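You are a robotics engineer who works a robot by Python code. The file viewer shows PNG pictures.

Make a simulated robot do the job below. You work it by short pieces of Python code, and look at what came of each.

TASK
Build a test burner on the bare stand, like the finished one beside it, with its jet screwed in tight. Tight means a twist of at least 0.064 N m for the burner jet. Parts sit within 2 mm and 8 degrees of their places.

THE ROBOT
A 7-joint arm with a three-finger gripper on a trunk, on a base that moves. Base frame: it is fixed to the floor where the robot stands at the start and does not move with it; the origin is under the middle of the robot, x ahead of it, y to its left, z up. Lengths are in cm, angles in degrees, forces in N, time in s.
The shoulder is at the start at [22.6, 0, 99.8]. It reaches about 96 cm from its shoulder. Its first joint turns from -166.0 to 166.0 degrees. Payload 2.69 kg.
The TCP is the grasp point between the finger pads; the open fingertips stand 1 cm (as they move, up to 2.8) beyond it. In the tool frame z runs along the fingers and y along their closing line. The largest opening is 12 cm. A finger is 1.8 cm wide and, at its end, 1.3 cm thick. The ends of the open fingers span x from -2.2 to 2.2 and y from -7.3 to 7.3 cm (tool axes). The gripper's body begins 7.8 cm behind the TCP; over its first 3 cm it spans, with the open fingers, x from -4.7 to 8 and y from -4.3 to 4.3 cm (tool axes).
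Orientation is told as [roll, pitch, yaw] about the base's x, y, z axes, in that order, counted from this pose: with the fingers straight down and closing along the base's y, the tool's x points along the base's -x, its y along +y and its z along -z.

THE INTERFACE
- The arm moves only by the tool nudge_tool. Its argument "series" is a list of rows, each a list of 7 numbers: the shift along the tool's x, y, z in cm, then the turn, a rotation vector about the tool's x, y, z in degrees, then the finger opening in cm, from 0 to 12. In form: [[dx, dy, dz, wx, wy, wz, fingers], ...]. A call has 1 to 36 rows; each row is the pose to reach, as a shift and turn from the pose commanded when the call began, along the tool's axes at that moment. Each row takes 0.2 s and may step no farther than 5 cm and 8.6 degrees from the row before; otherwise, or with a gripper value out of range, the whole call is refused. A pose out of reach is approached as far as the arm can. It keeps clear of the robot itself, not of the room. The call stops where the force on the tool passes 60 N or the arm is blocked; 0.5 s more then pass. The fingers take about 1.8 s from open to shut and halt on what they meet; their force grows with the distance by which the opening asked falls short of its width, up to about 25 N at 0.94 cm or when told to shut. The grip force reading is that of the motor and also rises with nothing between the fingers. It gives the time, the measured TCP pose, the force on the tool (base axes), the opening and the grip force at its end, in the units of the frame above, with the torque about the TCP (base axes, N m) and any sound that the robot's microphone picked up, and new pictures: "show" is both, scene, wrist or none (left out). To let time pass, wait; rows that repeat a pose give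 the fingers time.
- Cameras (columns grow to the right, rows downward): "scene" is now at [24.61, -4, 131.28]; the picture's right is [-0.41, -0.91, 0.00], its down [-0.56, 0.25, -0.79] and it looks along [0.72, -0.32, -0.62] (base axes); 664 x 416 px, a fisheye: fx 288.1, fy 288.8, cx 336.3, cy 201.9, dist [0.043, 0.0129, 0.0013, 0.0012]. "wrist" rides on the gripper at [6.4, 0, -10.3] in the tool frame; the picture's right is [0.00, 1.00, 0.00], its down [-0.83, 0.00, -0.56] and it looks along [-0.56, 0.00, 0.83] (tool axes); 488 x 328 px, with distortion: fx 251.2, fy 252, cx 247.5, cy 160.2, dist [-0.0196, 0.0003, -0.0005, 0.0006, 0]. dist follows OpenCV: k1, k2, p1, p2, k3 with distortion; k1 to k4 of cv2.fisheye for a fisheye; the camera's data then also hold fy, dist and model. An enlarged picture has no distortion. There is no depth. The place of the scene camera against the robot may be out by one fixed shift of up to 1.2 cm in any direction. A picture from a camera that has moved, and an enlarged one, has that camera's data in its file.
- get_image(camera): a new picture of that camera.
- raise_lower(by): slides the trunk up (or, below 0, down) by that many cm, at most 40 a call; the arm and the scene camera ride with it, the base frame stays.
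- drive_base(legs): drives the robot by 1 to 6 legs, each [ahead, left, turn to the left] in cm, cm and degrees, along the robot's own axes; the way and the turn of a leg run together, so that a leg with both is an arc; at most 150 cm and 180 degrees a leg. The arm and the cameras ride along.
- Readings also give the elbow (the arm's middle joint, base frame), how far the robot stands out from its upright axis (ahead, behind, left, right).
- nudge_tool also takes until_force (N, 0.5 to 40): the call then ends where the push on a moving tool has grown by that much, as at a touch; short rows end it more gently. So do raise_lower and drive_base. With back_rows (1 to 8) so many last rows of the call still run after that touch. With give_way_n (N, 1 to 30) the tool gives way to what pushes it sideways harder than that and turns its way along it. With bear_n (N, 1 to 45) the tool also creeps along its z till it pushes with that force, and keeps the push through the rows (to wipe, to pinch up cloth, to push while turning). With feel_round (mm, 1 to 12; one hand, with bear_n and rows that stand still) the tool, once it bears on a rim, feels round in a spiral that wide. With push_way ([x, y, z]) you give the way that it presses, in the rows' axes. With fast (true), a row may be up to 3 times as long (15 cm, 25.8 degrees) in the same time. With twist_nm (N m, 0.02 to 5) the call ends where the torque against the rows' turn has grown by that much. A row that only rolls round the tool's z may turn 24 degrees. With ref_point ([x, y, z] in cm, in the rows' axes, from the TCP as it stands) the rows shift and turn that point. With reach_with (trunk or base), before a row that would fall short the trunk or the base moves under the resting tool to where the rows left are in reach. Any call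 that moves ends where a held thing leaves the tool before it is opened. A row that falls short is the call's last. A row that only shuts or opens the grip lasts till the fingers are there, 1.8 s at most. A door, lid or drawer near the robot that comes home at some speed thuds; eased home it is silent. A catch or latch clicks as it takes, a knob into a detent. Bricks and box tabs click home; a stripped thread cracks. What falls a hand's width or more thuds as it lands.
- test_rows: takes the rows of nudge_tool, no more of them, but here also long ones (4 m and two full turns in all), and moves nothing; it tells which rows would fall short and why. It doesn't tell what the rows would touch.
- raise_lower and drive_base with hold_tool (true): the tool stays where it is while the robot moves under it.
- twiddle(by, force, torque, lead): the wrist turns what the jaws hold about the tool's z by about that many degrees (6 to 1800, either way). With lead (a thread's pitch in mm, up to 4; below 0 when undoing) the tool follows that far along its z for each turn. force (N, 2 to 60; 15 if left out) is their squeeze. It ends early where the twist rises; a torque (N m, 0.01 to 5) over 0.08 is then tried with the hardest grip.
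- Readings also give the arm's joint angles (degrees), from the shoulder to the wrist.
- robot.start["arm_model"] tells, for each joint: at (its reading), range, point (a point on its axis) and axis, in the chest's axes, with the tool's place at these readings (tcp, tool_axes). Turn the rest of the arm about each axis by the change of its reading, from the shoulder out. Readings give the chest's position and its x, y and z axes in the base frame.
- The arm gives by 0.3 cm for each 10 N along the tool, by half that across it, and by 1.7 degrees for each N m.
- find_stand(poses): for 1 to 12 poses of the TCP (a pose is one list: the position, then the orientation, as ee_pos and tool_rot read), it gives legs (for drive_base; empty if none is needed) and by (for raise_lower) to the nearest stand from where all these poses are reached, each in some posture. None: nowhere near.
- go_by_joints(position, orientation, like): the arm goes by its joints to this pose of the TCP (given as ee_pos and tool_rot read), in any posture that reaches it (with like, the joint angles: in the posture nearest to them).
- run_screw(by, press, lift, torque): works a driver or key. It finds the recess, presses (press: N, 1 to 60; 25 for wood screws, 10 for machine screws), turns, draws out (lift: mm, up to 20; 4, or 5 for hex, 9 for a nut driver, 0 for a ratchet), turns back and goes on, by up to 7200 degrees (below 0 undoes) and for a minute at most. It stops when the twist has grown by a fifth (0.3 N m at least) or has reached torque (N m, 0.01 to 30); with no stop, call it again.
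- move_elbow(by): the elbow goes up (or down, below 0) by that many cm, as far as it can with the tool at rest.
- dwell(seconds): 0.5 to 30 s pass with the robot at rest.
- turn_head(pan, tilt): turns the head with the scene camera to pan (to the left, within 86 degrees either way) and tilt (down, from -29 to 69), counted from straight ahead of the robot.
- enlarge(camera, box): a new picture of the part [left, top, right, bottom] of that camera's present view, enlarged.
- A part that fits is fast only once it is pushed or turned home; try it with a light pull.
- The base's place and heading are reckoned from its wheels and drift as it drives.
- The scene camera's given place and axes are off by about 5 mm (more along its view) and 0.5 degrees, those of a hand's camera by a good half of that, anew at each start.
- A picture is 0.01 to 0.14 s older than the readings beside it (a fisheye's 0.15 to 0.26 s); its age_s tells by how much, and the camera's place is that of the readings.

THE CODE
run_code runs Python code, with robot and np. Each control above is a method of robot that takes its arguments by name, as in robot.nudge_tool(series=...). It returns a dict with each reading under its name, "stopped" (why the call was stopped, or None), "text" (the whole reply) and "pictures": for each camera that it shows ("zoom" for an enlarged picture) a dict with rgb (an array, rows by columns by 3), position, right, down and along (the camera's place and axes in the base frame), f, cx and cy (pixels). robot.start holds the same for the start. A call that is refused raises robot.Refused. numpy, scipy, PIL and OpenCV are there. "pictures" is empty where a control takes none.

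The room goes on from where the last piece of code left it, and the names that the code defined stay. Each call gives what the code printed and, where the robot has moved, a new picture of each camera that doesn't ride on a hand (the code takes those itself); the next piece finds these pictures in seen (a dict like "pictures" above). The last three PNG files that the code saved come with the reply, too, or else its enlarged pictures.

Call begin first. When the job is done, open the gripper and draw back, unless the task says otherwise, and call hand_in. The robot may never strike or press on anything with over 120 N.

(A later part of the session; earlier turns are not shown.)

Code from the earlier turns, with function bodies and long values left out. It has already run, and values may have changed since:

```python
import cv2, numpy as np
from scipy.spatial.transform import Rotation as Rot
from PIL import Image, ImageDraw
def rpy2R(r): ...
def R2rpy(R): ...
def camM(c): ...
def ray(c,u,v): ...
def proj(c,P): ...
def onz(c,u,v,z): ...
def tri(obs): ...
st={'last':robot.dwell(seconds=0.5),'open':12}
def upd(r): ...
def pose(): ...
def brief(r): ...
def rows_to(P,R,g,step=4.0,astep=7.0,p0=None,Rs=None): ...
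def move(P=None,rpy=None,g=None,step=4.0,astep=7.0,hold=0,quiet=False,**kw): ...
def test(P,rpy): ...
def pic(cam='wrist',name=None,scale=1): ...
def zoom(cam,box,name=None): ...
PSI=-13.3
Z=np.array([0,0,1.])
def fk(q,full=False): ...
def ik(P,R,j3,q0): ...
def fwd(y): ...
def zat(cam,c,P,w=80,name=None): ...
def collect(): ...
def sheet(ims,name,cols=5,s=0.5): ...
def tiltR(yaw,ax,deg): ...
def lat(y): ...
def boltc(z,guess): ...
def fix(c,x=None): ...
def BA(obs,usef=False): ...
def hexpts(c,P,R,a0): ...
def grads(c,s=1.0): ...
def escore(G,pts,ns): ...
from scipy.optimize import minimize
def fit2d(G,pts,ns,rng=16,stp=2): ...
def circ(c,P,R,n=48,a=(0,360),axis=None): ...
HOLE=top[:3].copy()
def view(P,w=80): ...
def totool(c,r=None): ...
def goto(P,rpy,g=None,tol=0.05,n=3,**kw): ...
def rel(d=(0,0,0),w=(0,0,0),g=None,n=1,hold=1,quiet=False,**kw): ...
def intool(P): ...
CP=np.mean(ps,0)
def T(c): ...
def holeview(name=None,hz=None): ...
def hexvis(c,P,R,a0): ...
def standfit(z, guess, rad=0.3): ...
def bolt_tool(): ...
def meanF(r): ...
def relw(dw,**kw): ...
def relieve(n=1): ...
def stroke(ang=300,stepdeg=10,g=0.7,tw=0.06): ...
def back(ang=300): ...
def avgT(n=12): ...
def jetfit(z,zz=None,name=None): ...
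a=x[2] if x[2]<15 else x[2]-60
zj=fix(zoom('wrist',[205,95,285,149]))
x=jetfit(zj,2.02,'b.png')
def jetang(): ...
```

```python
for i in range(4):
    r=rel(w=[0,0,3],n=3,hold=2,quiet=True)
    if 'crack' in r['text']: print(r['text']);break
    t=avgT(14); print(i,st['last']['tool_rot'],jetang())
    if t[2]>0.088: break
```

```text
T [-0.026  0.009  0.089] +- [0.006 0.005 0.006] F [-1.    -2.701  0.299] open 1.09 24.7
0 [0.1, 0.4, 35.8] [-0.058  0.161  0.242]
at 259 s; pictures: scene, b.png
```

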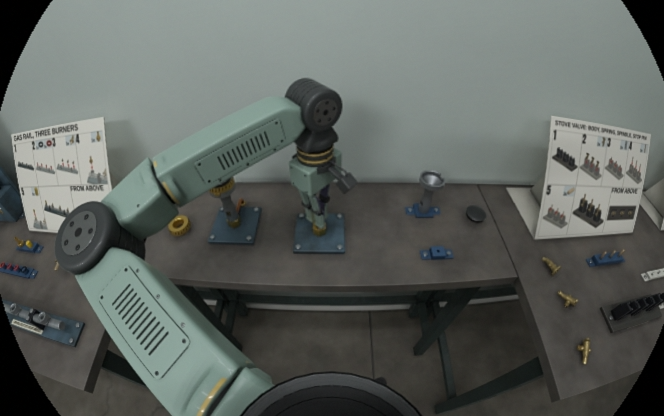

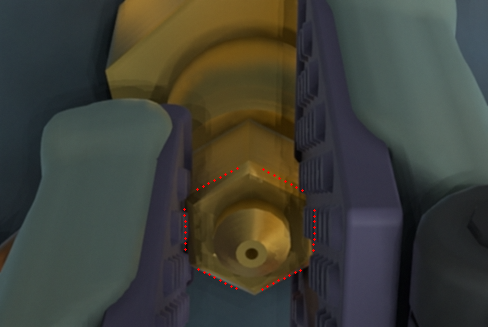

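```python
r=rel(w=[0,0,4],n=4,hold=2)
t=avgT(24); print(jetang())
rel(w=[0,0,-1],hold=1,quiet=True)
r=rel(g=2.6,hold=2)
T0=avgT(10); print(jetang())
rel([0,0,-6],n=4,hold=1)
zj=view(HOLE,70); Image.fromarray(zj['rgb']).save('a.png')
Sg=pic('scene'); Zg=zat('scene',Sg,HOLE,30,'c.png')
```

```text
t 260.6 pos [74.4, -29.07, 87.47] rot [0.1, 0.0, 31.9] F [2.3, -3.8, 0.8] T [-0.08, -0.03, 0.12] open 1.09 gf 24.9 stop None J [-63.0, 96.1, 77.3, 115.9, 78.9, 98.6, 80.2]
   > mean force: [2.07, -3.4, 0.4]
   > joints allow a turn about the tool's z of: [90.0, -260.0]
T [-0.077 -0.072  0.08 ] +- [0.004 0.005 0.004] F [ 2.297 -3.362  0.253] open 1.09 24.9
[-0.06   0.181 -1.413]
t 274.5 pos [74.48, -29.0, 87.41] rot [-0.2, -0.2, 32.8] F [0.2, 0.4, -0.2] T [0.03, 0.01, 0.02] open 2.55 gf 0.0 stop None J [-63.2, 96.1, 77.3, 115.9, 78.9, 98.5, 79.5]
   > mean force: [-0.04, -0.77, 0.42]
   > joints allow a turn about the tool's z of: [90.0, -260.0]
T [-0.001  0.004  0.009] +- [0.006 0.005 0.005] F [-0.05  -0.064 -0.013] open 2.55 0.1
[ 0.015  0.111 -1.446]
t 280.8 pos [74.5, -28.95, 93.5] rot [-0.2, -0.2, 32.8] F [-0.6, 0.7, 0.0] T [0.03, 0.01, 0.01] open 2.55 gf 0.1 stop None J [-63.2, 103.3, 73.4, 112.4, 71.2, 99.6, 81.2]
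   > joints allow a turn about the tool's z of: [90.0, -260.0]
at 281 s; pictures: scene, b.png, a.png, c.png
```

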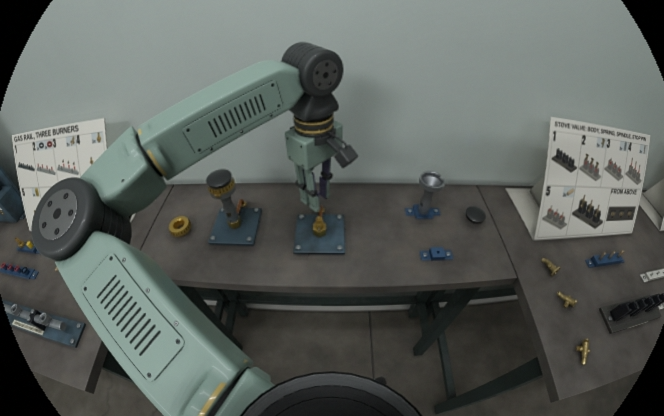

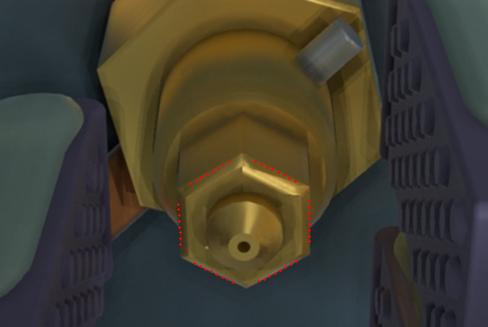

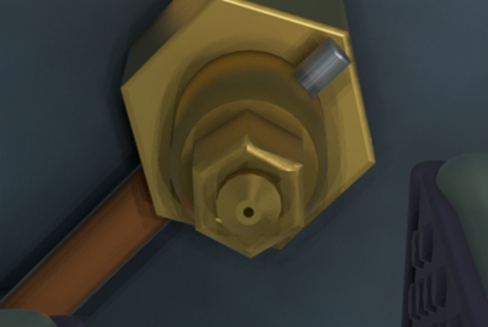

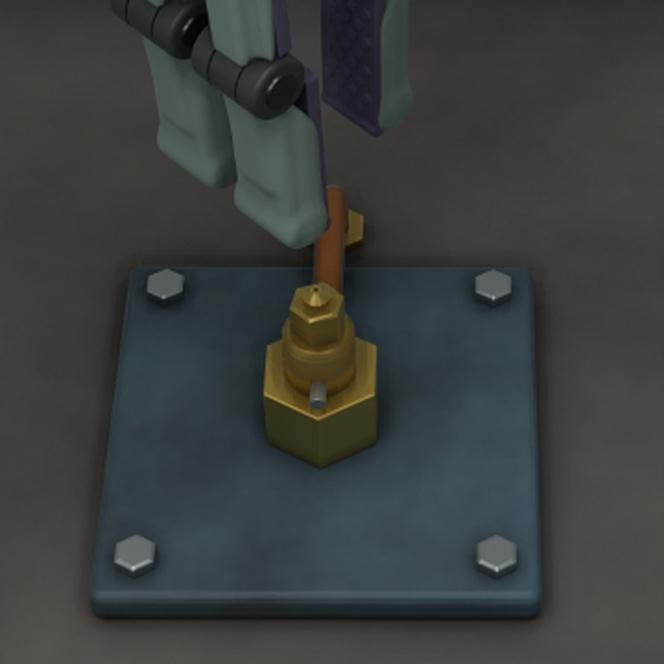

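```python
rel([0,0,5.0],n=4,hold=1,quiet=True,until_force=4)
rel([0,0,1.0],n=5,hold=2,until_force=4)
x=jetang();print(x)
rel([x[0]+0.06,x[1]-0.16,0],w=[0,0,x[2]-1],hold=2,quiet=True)
print(jetang())
rel(g=0,hold=3)
avgT(6); print(jetang())
for i,a in enumerate([6,4,3,3]):
    r=rel(w=[0,0,a],n=a,hold=2,quiet=True)
    if 'crack' in r['text']: print(r['text']);break
    t=avgT(20); print(i,st['last']['tool_rot'],jetang())
    if t[2]>0.093: break
```

```text
t 285.4 pos [74.51, -29.02, 87.58] rot [-0.2, -0.2, 32.8] F [1.0, 0.6, -0.3] T [0.02, -0.04, 0.01] open 2.55 gf 0.1 stop None J [-63.8, 99.1, 79.5, 116.2, 77.2, 95.2, 80.0]
   > mean force: [-0.1, -0.2, 0.13]
   > joints allow a turn about the tool's z of: [90.0, -260.0]
[-0.04   0.151 -1.806]
[-0.037  0.146  1.273]
t 287.5 pos [74.55, -29.01, 87.56] rot [-0.1, -0.1, 35.3] F [2.0, -0.4, -0.2] T [0.02, -0.04, -0.01] open 1.02 gf 25.2 stop None J [-63.8, 99.3, 79.6, 116.2, 77.1, 95.0, 77.6]
   > mean force: [1.07, 0.15, -0.28]
   > joints allow a turn about the tool's z of: [90.0, -250.0]
T [ 0.037 -0.007 -0.013] +- [0.006 0.009 0.01 ] F [ 1.97  -0.058 -0.052] open 1.02 24.3
[-0.012  0.165  1.385]
T [ 0.    -0.013  0.107] +- [0.005 0.005 0.005] F [-0.284 -0.175 -0.072] open 1.02 25.0
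0 [0.1, 0.1, 29.8] [-0.021  0.18  -1.076]
at 302 s; pictures: scene, b.png
```

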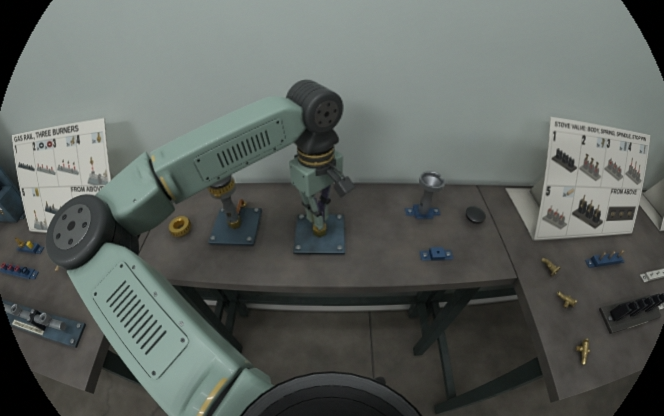

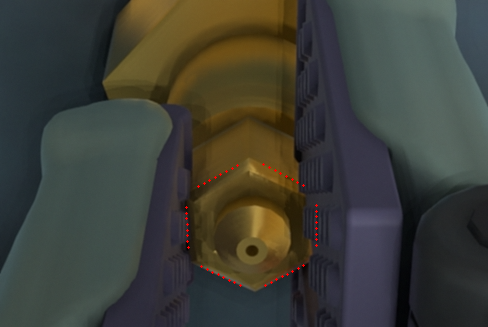

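```python
rel(w=[0,0,-1.5],hold=1,quiet=True)
r=rel(g=3,hold=2)
rel([0,0,-8],n=4,hold=1,quiet=True)
move(np.r_[HOLE[:2],101],[0,0,PSI],g=12,quiet=True)
tube0=np.array([74.4,-54.0,91.4])
tv=[]
for dy,off,z in [(0,4,101),(0,2,97),(60,2,97),(120,2,97),(180,2,97),(240,2,97)]:
    y=PSI+dy
    r=move(tube0*[1,1,0]-off*fwd(y)+z*Z,[0,0,y],quiet=True)
    if r['stopped'] or 'out of reach' in r['text']: brief(r)
    tv.append(view(tube0-2*Z,200)); print(st['last']['ee_pos'],st['last']['joint angles'])
sheet([z['rgb'] for z in tv],'a.png',cols=3,s=1)
```

```text
t 304.1 pos [74.55, -29.03, 87.56] rot [0.0, 0.1, 30.9] F [-0.2, 0.4, -0.1] T [0.0, 0.03, -0.03] open 2.97 gf 0.0 stop None J [-63.6, 99.0, 79.5, 115.9, 77.2, 95.4, 82.0]
   > mean force: [0.11, -0.1, 0.18]
   > joints allow a turn about the tool's z of: [90.0, -260.0]
[70.49, -53.1, 100.99] [-26.0, 114.0, 76.0, 92.4, 64.8, 101.9, 107.6]
[72.5, -53.59, 97.09] [-25.4, 110.7, 79.5, 92.4, 68.7, 99.1, 109.5]
[73.1, -55.4, 96.9] [-22.9, 114.2, 84.1, 88.9, 65.7, 95.8, 51.5]
[75.0, -55.83, 97.05] [-21.1, 114.0, 85.4, 84.6, 66.3, 96.1, -6.0]
[76.27, -54.53, 96.9] [-22.8, 113.5, 85.2, 84.3, 67.1, 96.5, -63.7]
[75.77, -52.54, 97.03] [-26.1, 113.8, 84.1, 87.5, 66.3, 96.7, -124.1]
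at 321 s; pictures: scene, a.png
```

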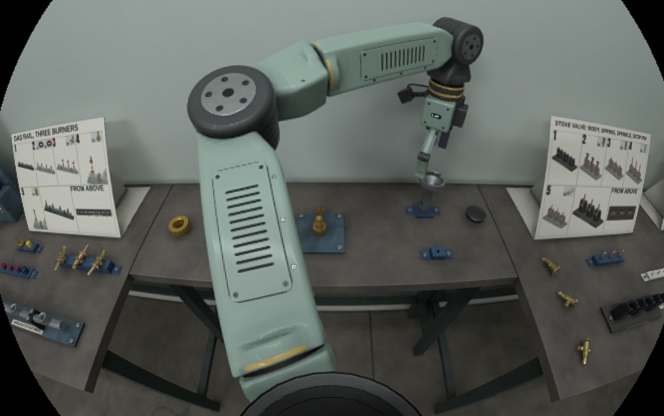

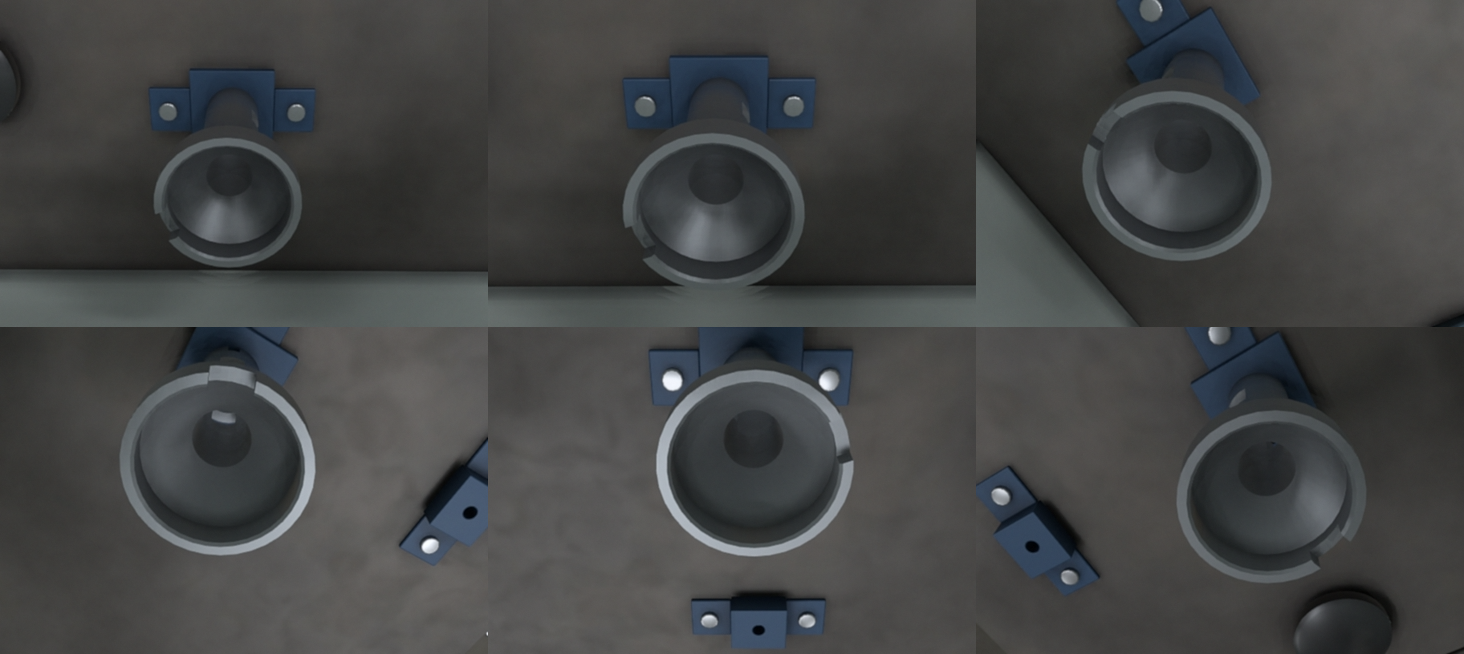

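```python
tvG=[(z,grads(z)) for z in tv]
def NM(f,x0,d):
    x0=np.array(x0,float); return minimize(f,x0,method='Nelder-Mead',options=dict(initial_simplex=x0+np.r_[np.zeros((1,len(x0))),np.diag(d)],maxiter=2000)).x
cs=[(228,202),(226,208),(201,175),(217,135),(267,135),(296,169)]
c0,e=tri([(z,*c) for z,c in zip(tv,cs)]);print(c0,e)
def scr(x): return np.mean([escore(G,*circ(z,x[:3],x[3]))+escore(G,*circ(z,x[:3],x[4])) for z,G in tvG])
best=max((scr(np.r_[c0[:2],zz,R,R-.32]),zz,R) for zz in np.arange(91,92.6,.1) for R in np.arange(2.4,2.9,.05));print(best)
tb=NM(lambda x:-scr(x),np.r_[c0[:2],best[1],best[2],best[2]-.32],[.05]*5);print(tb)
ims=[]
for z,G in tvG:
    im=z['rgb'].copy()
    x=NM(lambda x:-(escore(G,*circ(z,np.r_[x,tb[2]],tb[3]))+escore(G,*circ(z,np.r_[x,tb[2]],tb[4]))),tb[:2],[.05,.05]); z['ctr']=x; print(x)
    for R in tb[3:]:
        for p in circ(z,np.r_[x,tb[2]],R)[0]: cv2.circle(im,tuple(np.round(p).astype(int)),0,(255,0,0),-1)
    ims.append(im)
sheet(ims,'a.png',cols=3,s=1)
y=PSI+112
move(tube0*[1,1,0]-1*fwd(y)+97*Z,[0,0,y])
zn=view(tb[:3],150); Image.fromarray(zn['rgb']).resize((976,654),Image.LANCZOS).save('b.png')
```

```text
[ 75.545 -54.943  90.023] [0.067, 0.094, 0.086, 0.036, 0.109, 0.152]
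(np.float64(0.5074686184604212), np.float64(91.1), np.float64(2.7999999999999985))
[ 75.534 -55.059  90.951   2.829   2.545]
[ 75.606 -54.99 ]
[ 75.569 -55.047]
[ 75.594 -55.1  ]
[ 75.513 -55.097]
[ 75.546 -54.98 ]
[ 75.548 -55.097]
t 325.6 pos [74.56, -55.09, 97.08] rot [-0.1, 0.0, 98.6] F [-0.2, -0.2, 0.7] T [-0.02, 0.02, 0.0] open 12.0 gf 0.1 stop None J [-21.4, 106.0, 76.6, 86.8, 74.4, 103.7, -1.1]
   > joints allow a turn about the tool's z of: [170.0, -170.0]
at 326 s; pictures: scene, a.png, b.png
```

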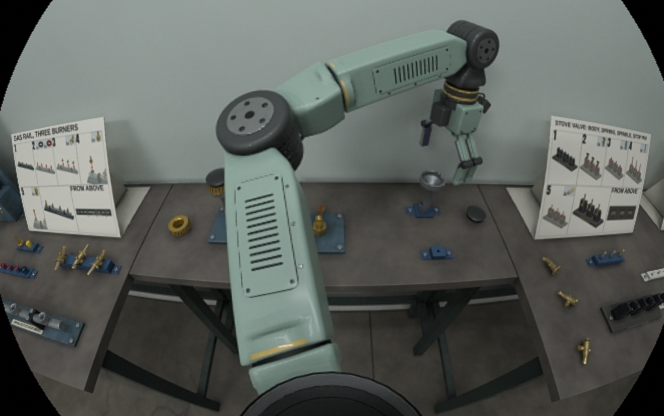

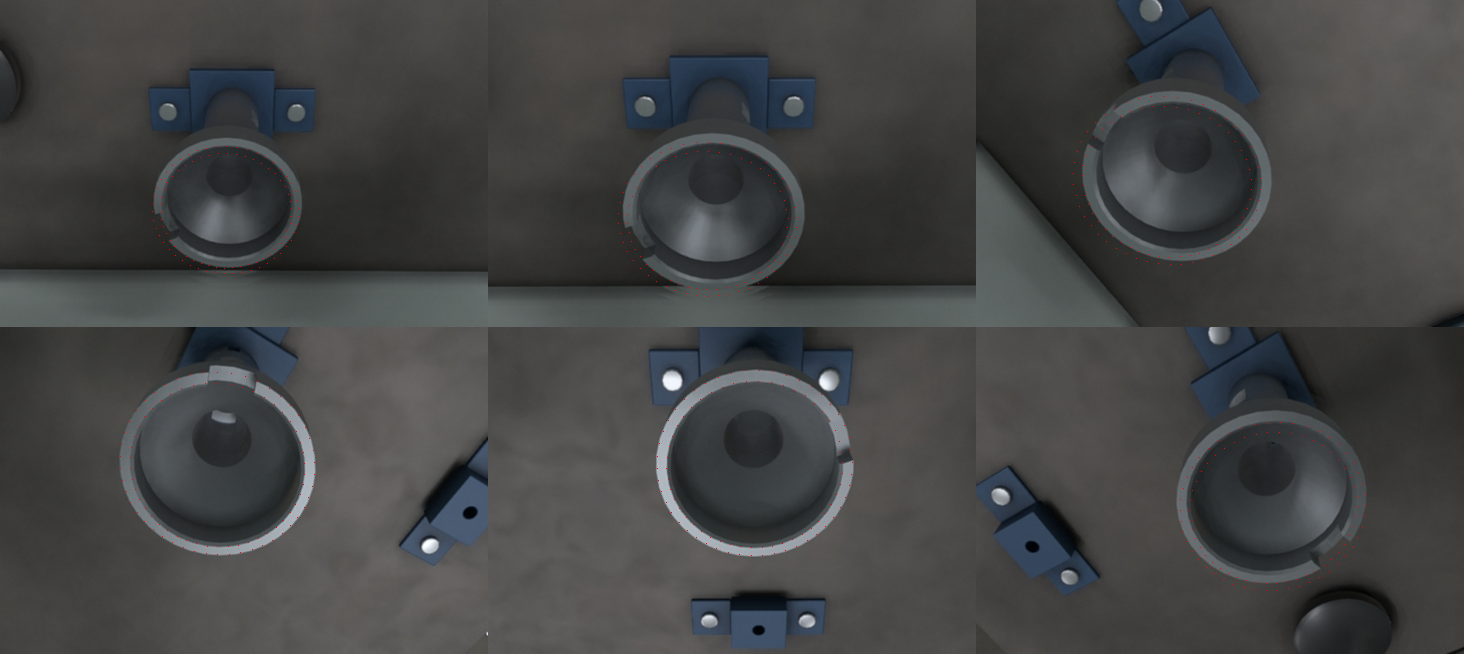

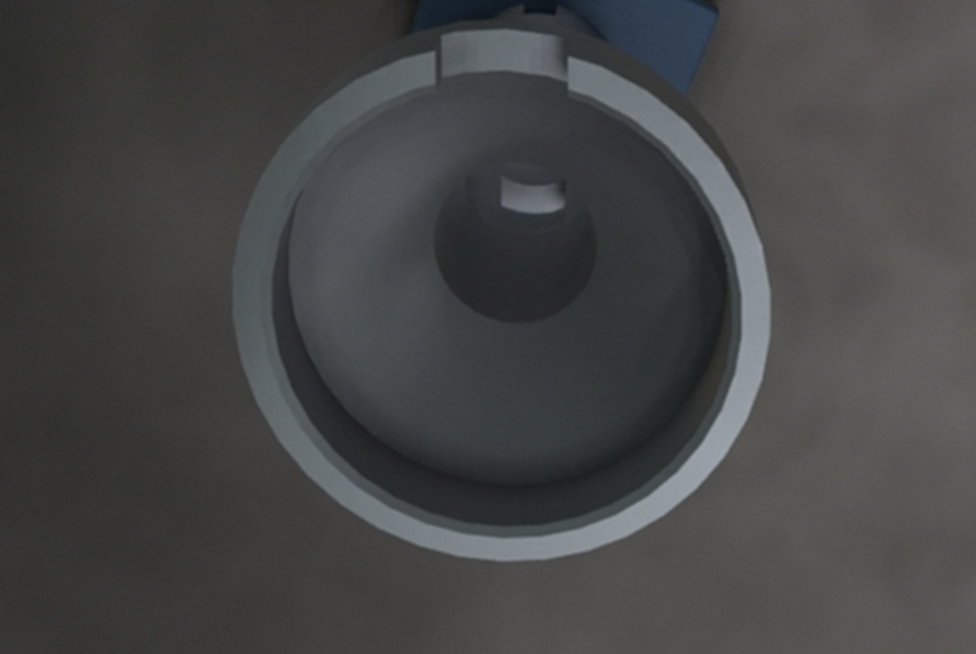

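```python
best=max((scr(np.r_[c0[0]+a,c0[1]+b,zz,R,R-.33]),a,b,zz,R) for a in(-.1,0,.1) for b in(-.1,0,.1) for zz in np.arange(89.8,90.9,.1) for R in (2.8,2.85,2.9,2.95));print(best)
tb=NM(lambda x:-scr(x),np.r_[c0[0]+best[1],c0[1]+best[2],best[3],best[4],best[4]-.33],[.05]*5);print(tb)
ims=[]
for z,G in tvG+[(zn,grads(zn))]:
    im=z['rgb'].copy()
    x=NM(lambda x:-(escore(G,*circ(z,np.r_[x,tb[2]],tb[3]))+escore(G,*circ(z,np.r_[x,tb[2]],tb[4]))),tb[:2],[.05,.05]); z['ctr']=x; print(x)
    for R in tb[3:]:
        for p in circ(z,np.r_[x,tb[2]],R)[0]: cv2.circle(im,tuple(np.round(p).astype(int)),1,(255,0,0),-1)
    ims.append(im)
sheet(ims[:6],'a.png',cols=3,s=1)
a=onz(zn,435/2,51/2,tb[2]);b=onz(zn,568/2,56/2,tb[2]); m=(a+b)/2
print(a,b,np.linalg.norm(a-b),'notch dir',np.degrees(np.arctan2(*(m[:2]-zn['ctr'])[::-1])))
# look at the slot from the notch side
move(np.r_[tb[:2],99]-5*fwd(y),[0,0,y],quiet=True)
move(np.r_[tb[:2],92]-9*fwd(y),tiltR(y,[0,1,0],-10))
zs=view(np.r_[tb[:2],85.5],220); Image.fromarray(zs['rgb']).resize((976,654),Image.LANCZOS).save('b.png')
zs2=view(np.r_[tb[:2],82],80); Image.fromarray(zs2['rgb']).resize((976,654),Image.LANCZOS).save('c.png')
```

```text
(np.float64(0.6937051259531071), -0.1, 0, np.float64(90.69999999999995), 2.9)
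[ 75.463 -54.923  90.619   2.898   2.54 ]
[ 75.488 -54.898]
[ 75.515 -54.84 ]
[ 75.419 -54.899]
[ 75.469 -54.952]
[ 75.415 -54.94 ]
[ 75.625 -54.926]
[ 75.397 -54.993]
[ 76.426 -57.712  90.619] [ 75.11  -57.871  90.619] 1.3253917470982912 notch dir -82.44306516000653
t 327.9 pos [76.89, -63.84, 91.92] rot [0.2, -10.2, 98.9] F [-0.7, -0.5, -0.3] T [0.0, -0.02, 0.0] open 12.0 gf 0.2 stop None J [1.0, 105.6, 91.2, 59.6, 76.9, 106.9, 6.7]
   > joints allow a turn about the tool's z of: [160.0, -180.0]
at 329 s; pictures: scene, a.png, b.png, c.png
```

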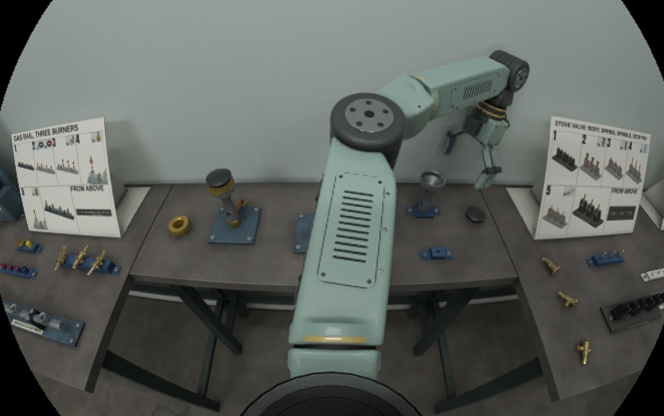

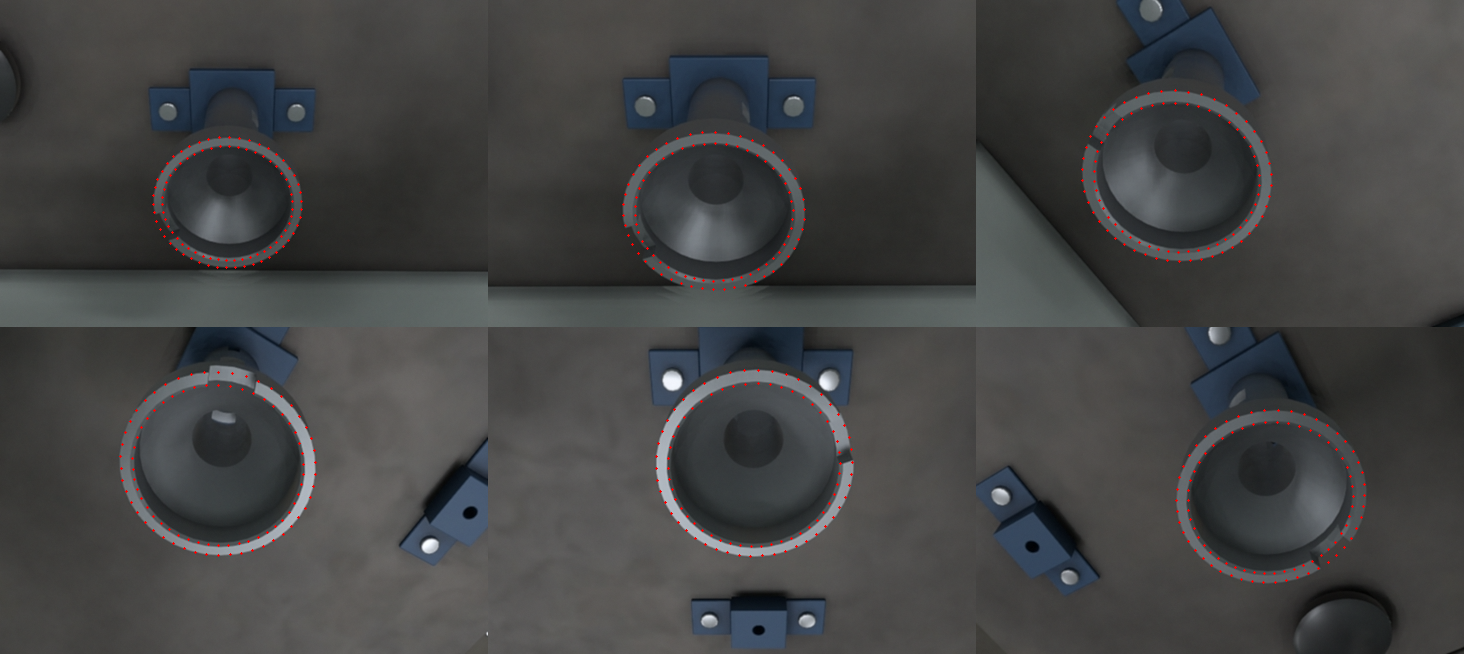

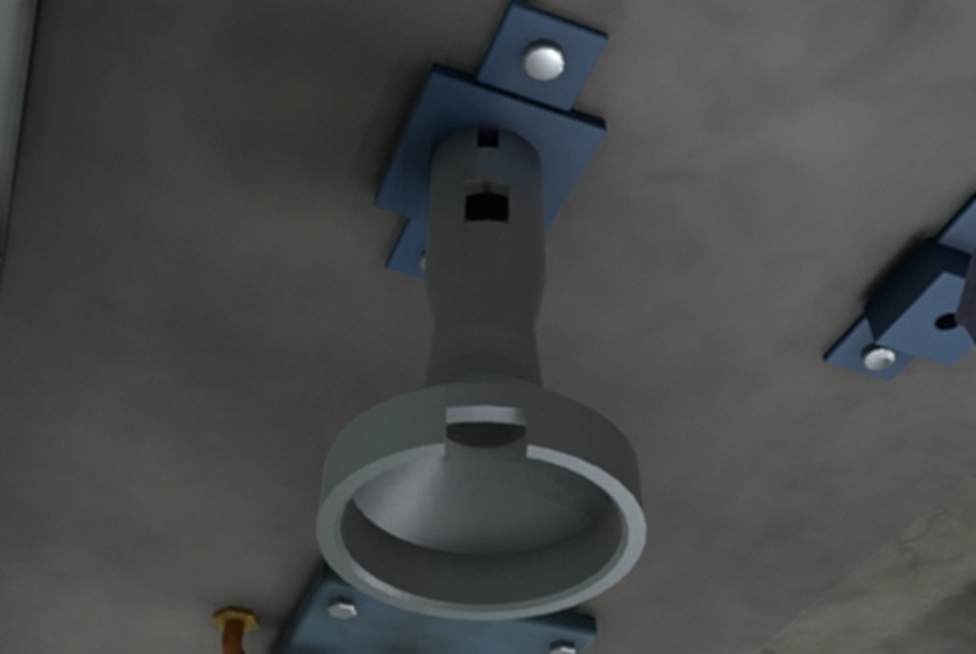

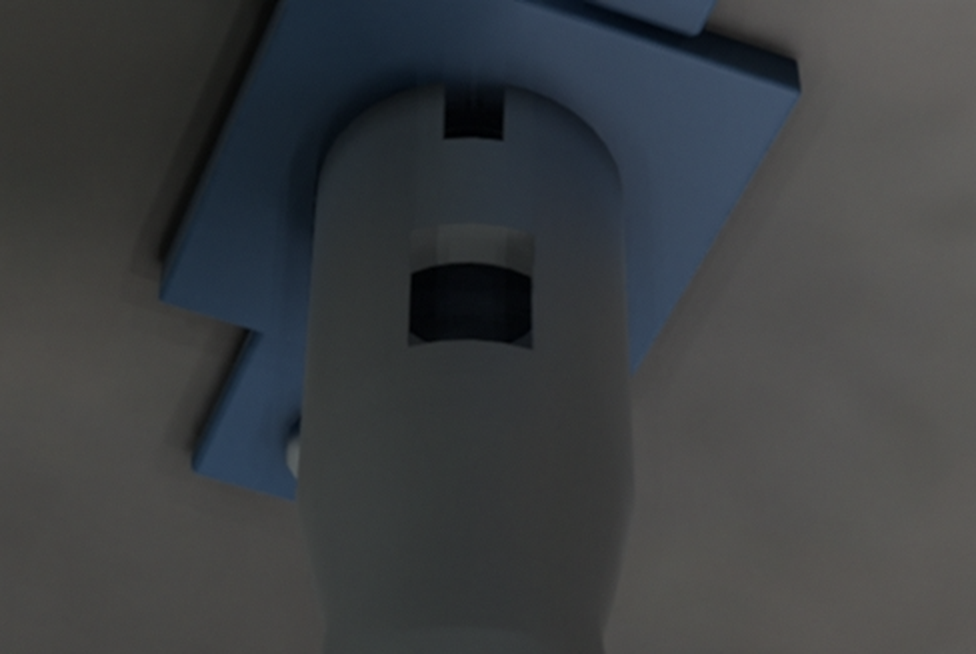

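```python
CP=CP-np.array([-0.04,0.07,0])
TUBE=tb[:3].copy(); ty=97.6
move(np.r_[TUBE[:2],97]-6*fwd(ty),[0,0,ty],quiet=True)
move(np.r_[TUBE[:2],96],[0,0,ty],g=8,hold=3)
def rimfit(z,x0,radii=(2.898,2.54),name=None,freez=True):
    zt=T(z);G=grads(z)
    f=lambda x:-sum(escore(G,*circ(zt,np.array(x),R,72)) for R in radii)
    best=min((f(np.array(x0)+[a,b,c]),a,b,c) for a in np.arange(-.3,.31,.1) for b in np.arange(-.3,.31,.1) for c in ((-.2,0,.2) if freez else (0,)))
    x=np.array(x0)+best[1:]
    x=NM(f,x,[.04,.04,.08]) if freez else np.r_[NM(lambda y:f(np.r_[y,x0[2]]),x[:2],[.04,.04]),x0[2]]
    if name:
        im=cv2.resize(z['rgb'],None,fx=2,fy=2,interpolation=cv2.INTER_CUBIC)
        for R in radii:
            for p in circ(zt,x,R)[0]: cv2.circle(im,tuple(np.round(p*2+.5).astype(int)),1,(255,0,0),-1)
        Image.fromarray(im).save(name)
    return x
z=view(TUBE,170); x=rimfit(z,intool(TUBE),name='a.png'); print(x,intool(TUBE))
```

```text
t 330.8 pos [75.32, -54.95, 96.07] rot [0.0, -0.4, 97.6] F [-0.7, 0.2, 1.0] T [0.0, 0.01, -0.02] open 7.99 gf 0.0 stop None J [-21.7, 108.3, 80.6, 85.7, 72.2, 100.6, 1.9]
   > mean force: [-0.07, 0.38, 0.03]
   > joints allow a turn about the tool's z of: [170.0, -180.0]
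[ 0.078 -0.28   5.422] [ 0.029 -0.135  5.451]
at 331 s; pictures: scene, a.png
```

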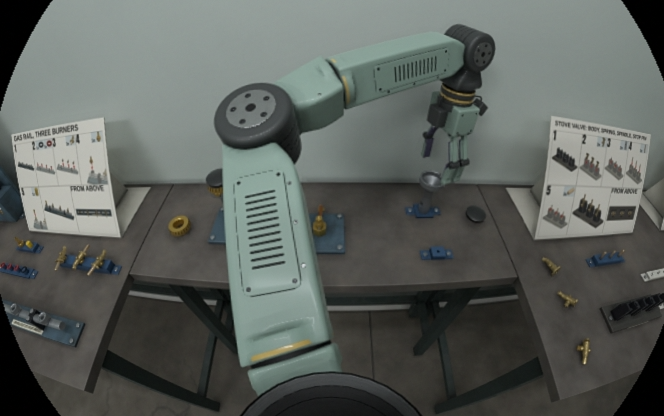

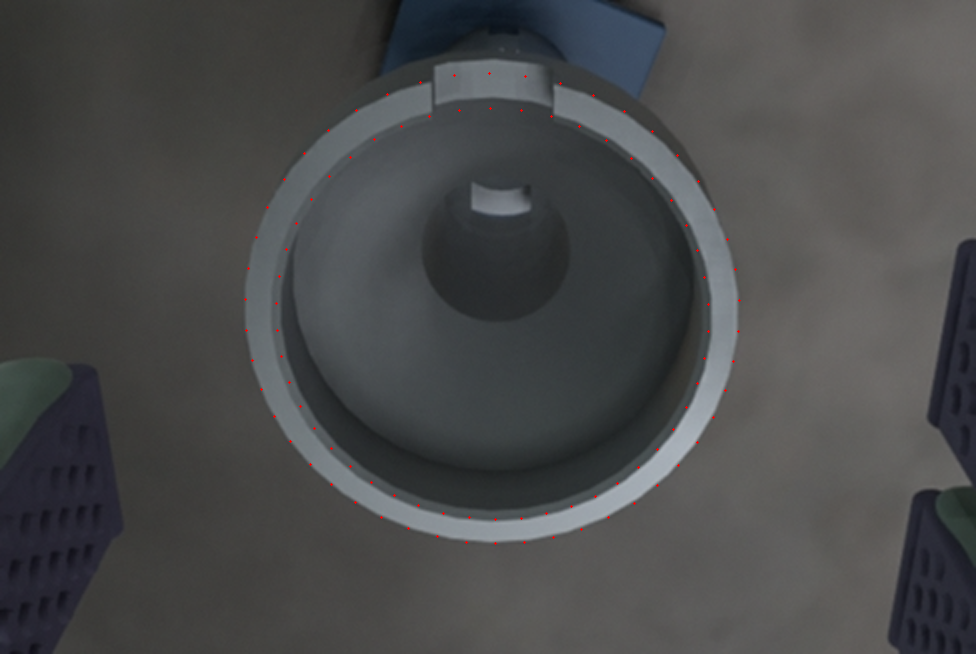

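```python
rel([x[0],x[1],x[2]-0.5],n=6,hold=3,until_force=4)
z=fix(zoom('wrist',[140,50,350,240])); x=rimfit(z,[0,0,0.5],name='a.png'); print(x)
```

```text
t 334.1 pos [75.68, -55.1, 91.2] rot [0.0, -0.4, 97.6] F [0.0, 0.1, -0.3] T [0.01, -0.01, 0.03] open 7.99 gf 0.0 stop None J [-22.4, 104.7, 83.8, 88.8, 75.3, 96.7, 1.0]
   > mean force: [0.04, -0.29, 0.07]
   > joints allow a turn about the tool's z of: [170.0, -180.0]
[-0.125  0.013  0.546]
at 334 s; pictures: scene, a.png
```

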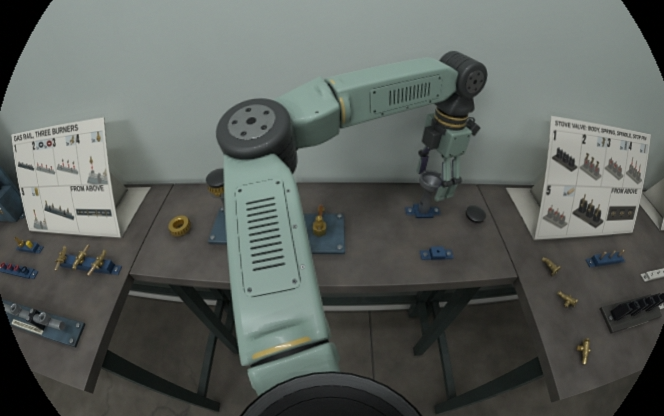

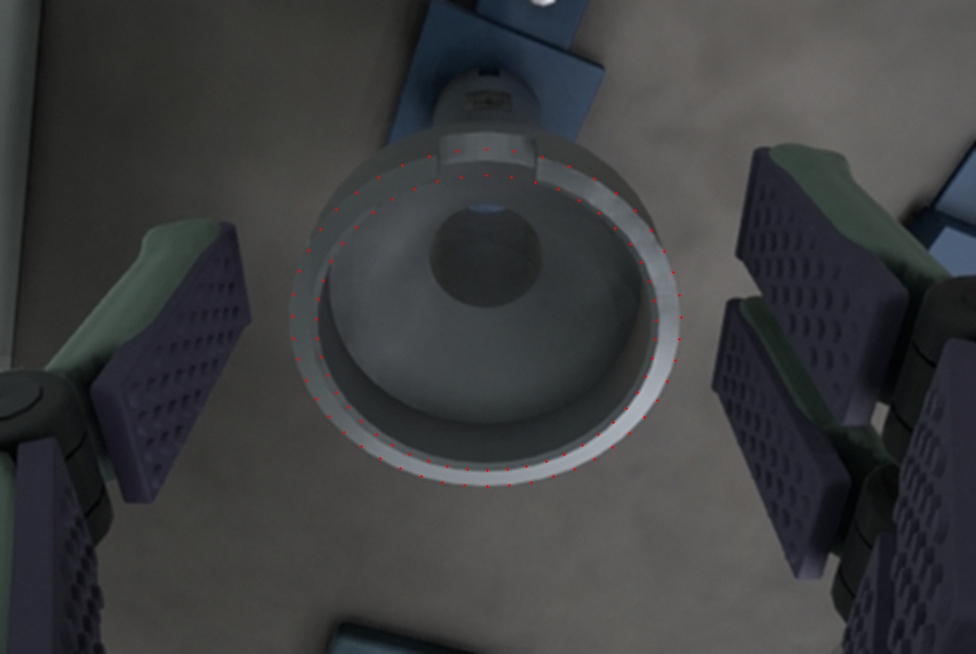

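```python
def level(frac=1.0,yaw=None):
    p,R=pose(); rp=R2rpy(R); Rt=rpy2R([0,0,rp[2] if yaw is None else yaw])
    return Rot.from_matrix(R.T@Rt).as_rotvec(degrees=True)*frac
rel([-0.11,0,0.1],w=level(0.7),hold=2)
rel(g=6.3,hold=1,quiet=True)
rel(g=4.9,hold=4)
z=fix(zoom('wrist',[140,50,350,240])); x=rimfit(z,[0,0,0.45],name='a.png'); print(x)
r=rel([0,0,-1.5],n=6,hold=2,until_force=8)
if not r['stopped']: r=rel([0,0,-5.5],n=10,hold=3,until_force=8)
z=fix(zoom('wrist',[140,50,350,240])); x=rimfit(z,[0,0,0.45],name='b.png'); print(x)
Sg=pic('scene'); Zg=zat('scene',Sg,pose()[0]-8*Z,80,'c.png')
```

```text
t 334.7 pos [75.71, -54.94, 91.05] rot [0.0, 0.0, 97.6] F [0.3, 0.7, 0.8] T [-0.01, 0.02, 0.03] open 7.99 gf 0.1 stop None J [-22.9, 104.5, 83.6, 89.2, 75.4, 96.3, 1.1]
   > mean force: [-0.34, -0.16, -0.12]
   > joints allow a turn about the tool's z of: [170.0, -180.0]
t 337.3 pos [75.71, -54.93, 91.06] rot [0.2, 0.0, 98.2] F [-0.6, -0.2, -0.1] T [-0.01, 0.0, 0.03] open 5.68 gf 15.1 stop None J [-22.9, 104.5, 83.7, 89.2, 75.3, 96.3, 0.6]
   > mean force: [0.19, -0.2, -0.05]
   > joints allow a turn about the tool's z of: [170.0, -180.0]
[0.019 0.028 0.367]
t 339.1 pos [75.7, -54.77, 92.56] rot [0.2, 0.0, 97.6] F [-0.2, 0.1, 0.0] T [-0.03, -0.01, -0.01] open 5.6 gf 17.8 stop None J [-22.7, 105.5, 82.7, 88.2, 74.4, 97.5, 1.5]
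   > mean force: [0.24, 0.1, -0.01]
   > joints allow a turn about the tool's z of: [170.0, -180.0]
t 342.1 pos [75.69, -54.98, 97.92] rot [0.2, 0.0, 97.6] F [0.0, 0.0, -1.2] T [0.0, 0.02, -0.01] open 5.6 gf 14.7 stop None J [-21.5, 109.6, 79.6, 83.6, 71.0, 101.9, 3.1]
   > mean force: [0.0, 0.7, -0.68]
   > joints allow a turn about the tool's z of: [170.0, -180.0]
[ 0.404 -0.198  1.175]
at 342 s; pictures: scene, a.png, b.png, c.png
```

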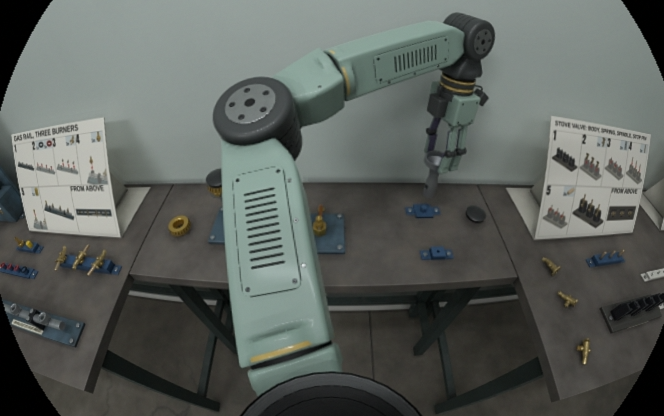

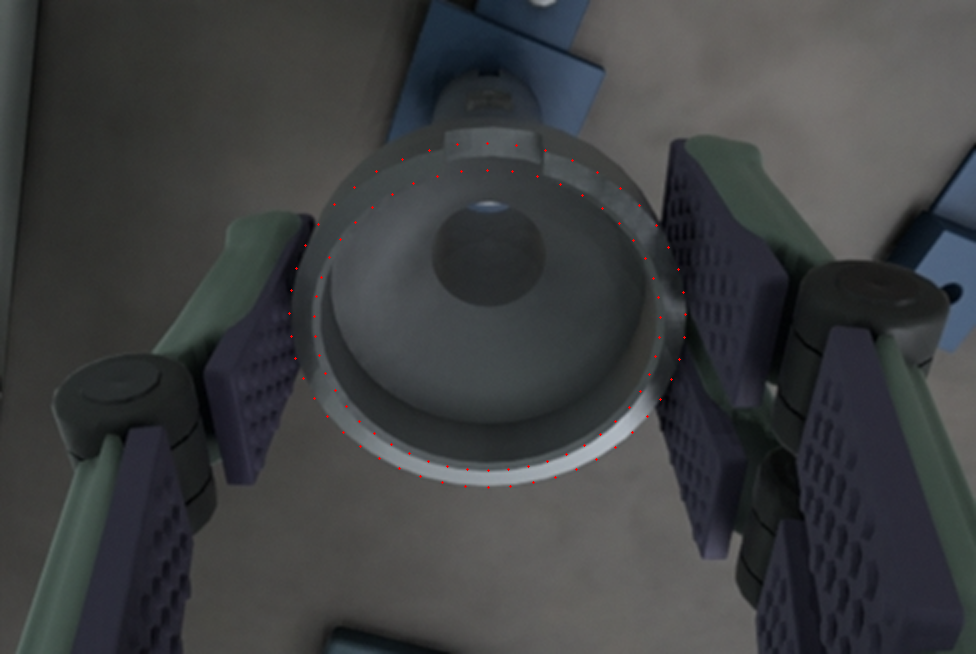

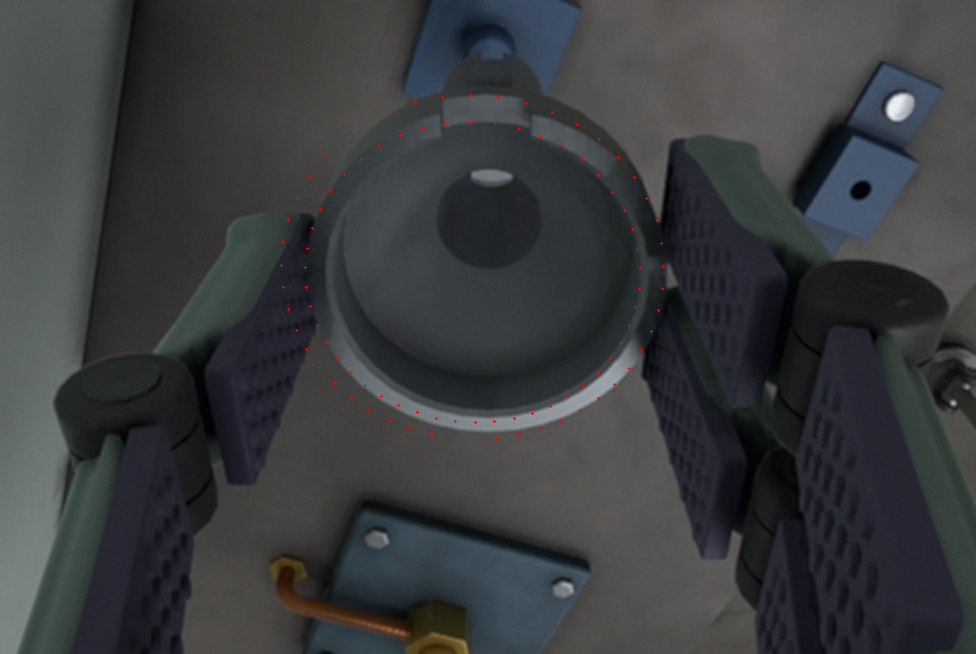

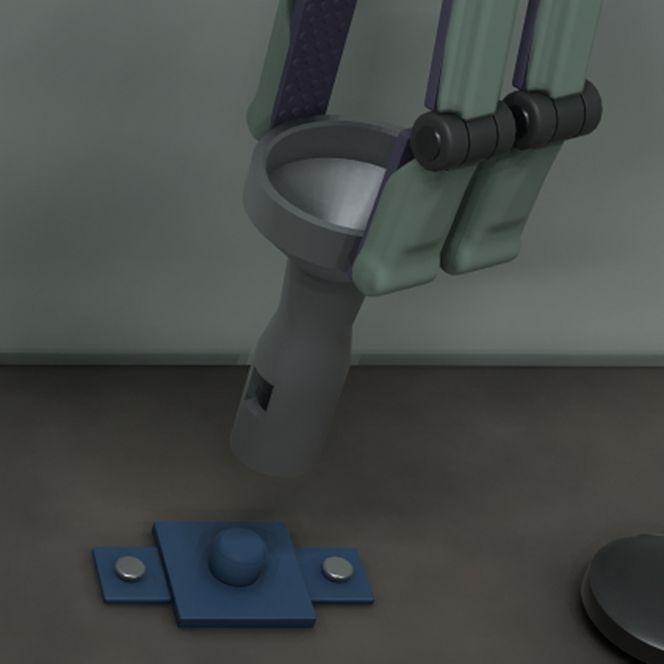

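```python
z=fix(zoom('wrist',[140,50,350,240])); x=rimfit(z,[0,0,1.7],name='a.png'); print(x)
r=upd(robot.dwell(seconds=0.5));brief(r)
z=fix(zoom('wrist',[140,50,350,240])); x=rimfit(z,[0,0,1.7]); print(x)
zb=fix(zoom('wrist',[205,30,290,87])); Image.fromarray(np.clip(zb['rgb']*1.8,0,255).astype(np.uint8)).resize((976,654)).save('b.png')
print(proj(T(zb),[[1.35,0,11.9],[0,1.35,11.9],[0,-1.35,11.9]]))
```

```text
[0.304 0.018 1.521]
t 342.6 pos [75.69, -54.97, 97.91] rot [0.2, 0.0, 97.6] F [0.0, -0.2, -1.0] T [0.02, -0.01, -0.04] open 5.6 gf 14.6 stop None J [-21.5, 109.6, 79.6, 83.6, 71.0, 101.9, 3.1]
   > mean force: [0.12, -0.14, -0.89]
[0.299 0.02  1.528]
[[231.335 204.9  ]
 [317.936 295.351]
 [144.841 294.717]]
at 343 s; pictures: scene, a.png, b.png
```

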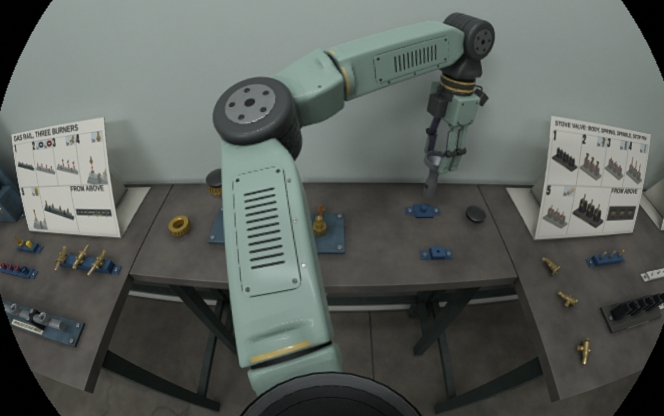

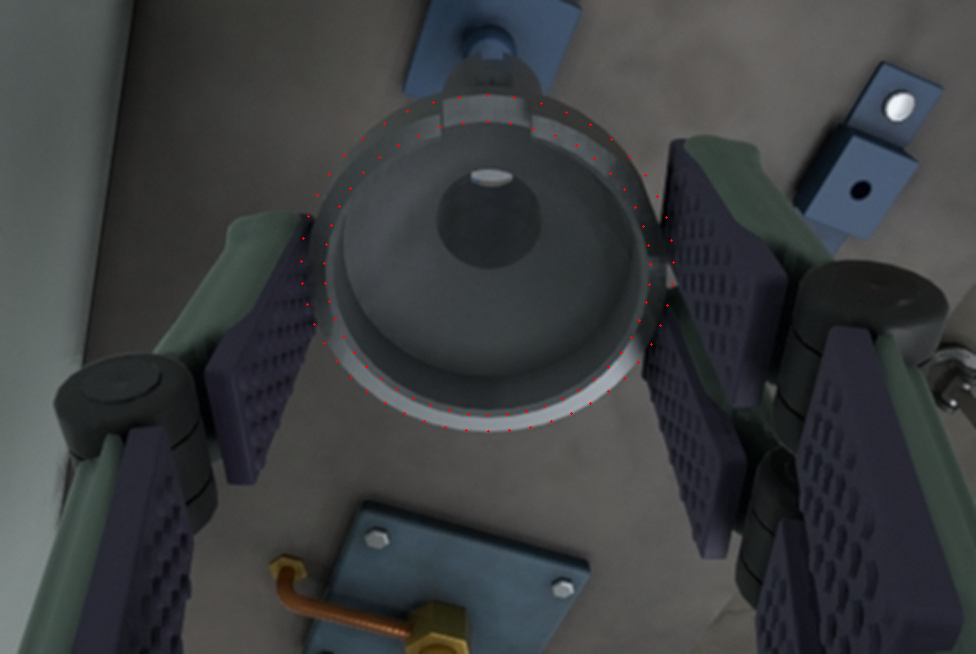

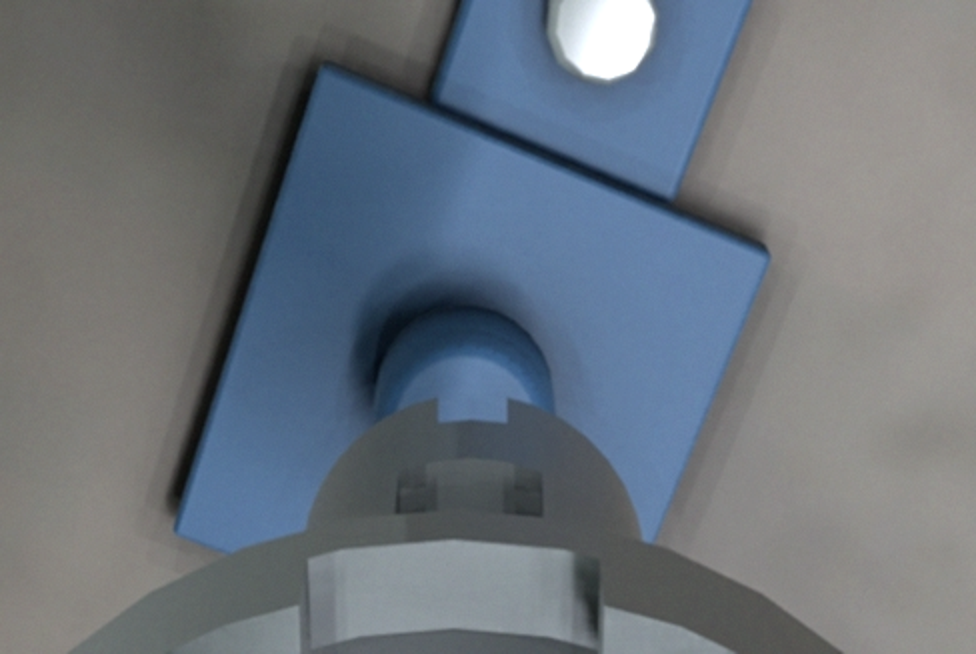

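```python
def rimfit(z,x0,radii=(2.898,2.54),name=None,zr=0.6):
    zt=T(z);G=grads(z)
    f=lambda x:-sum(escore(G,*circ(zt,np.array(x),R,72)) for R in radii)
    cands=sorted((f(np.array(x0)+[a,b,c]),a,b,c) for a in np.arange(-.3,.31,.075) for b in np.arange(-.15,.16,.075) for c in np.arange(-zr,zr+.01,.15))[:4]
    xs=[NM(f,np.array(x0)+b[1:],[.03,.03,.06]) for b in cands]; x=min(xs,key=f)
    if name:
        im=cv2.resize(z['rgb'],None,fx=2,fy=2,interpolation=cv2.INTER_CUBIC)
        for R in radii:
            for p in circ(zt,x,R)[0]: cv2.circle(im,tuple(np.round(p*2+.5).astype(int)),1,(255,0,0),-1)
        Image.fromarray(im).save(name)
    return x
x=rimfit(z,[0,0,1.9],name='a.png'); print(x)
r=rel([0,0,3.2],n=8,hold=2,until_force=2.5)
zb=fix(zoom('wrist',[205,30,290,87])); Image.fromarray(np.clip(zb['rgb']*1.8,0,255).astype(np.uint8)).resize((976,654)).save('b.png')
Sg=pic('scene'); Zg=zat('scene',Sg,np.r_[TUBE[:2],83],40,'c.png')
```

```text
[0.061 0.058 1.822]
t 344.8 pos [75.69, -54.86, 94.96] rot [0.2, 0.0, 97.6] F [-0.2, 0.1, -0.2] T [0.0, -0.03, -0.02] open 5.6 gf 15.4 stop None J [-22.3, 107.3, 81.4, 86.4, 72.8, 99.2, 2.2]
   > mean force: [0.08, -0.12, -1.17]
   > joints allow a turn about the tool's z of: [170.0, -180.0]
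at 345 s; pictures: scene, a.png, b.png, c.png
```

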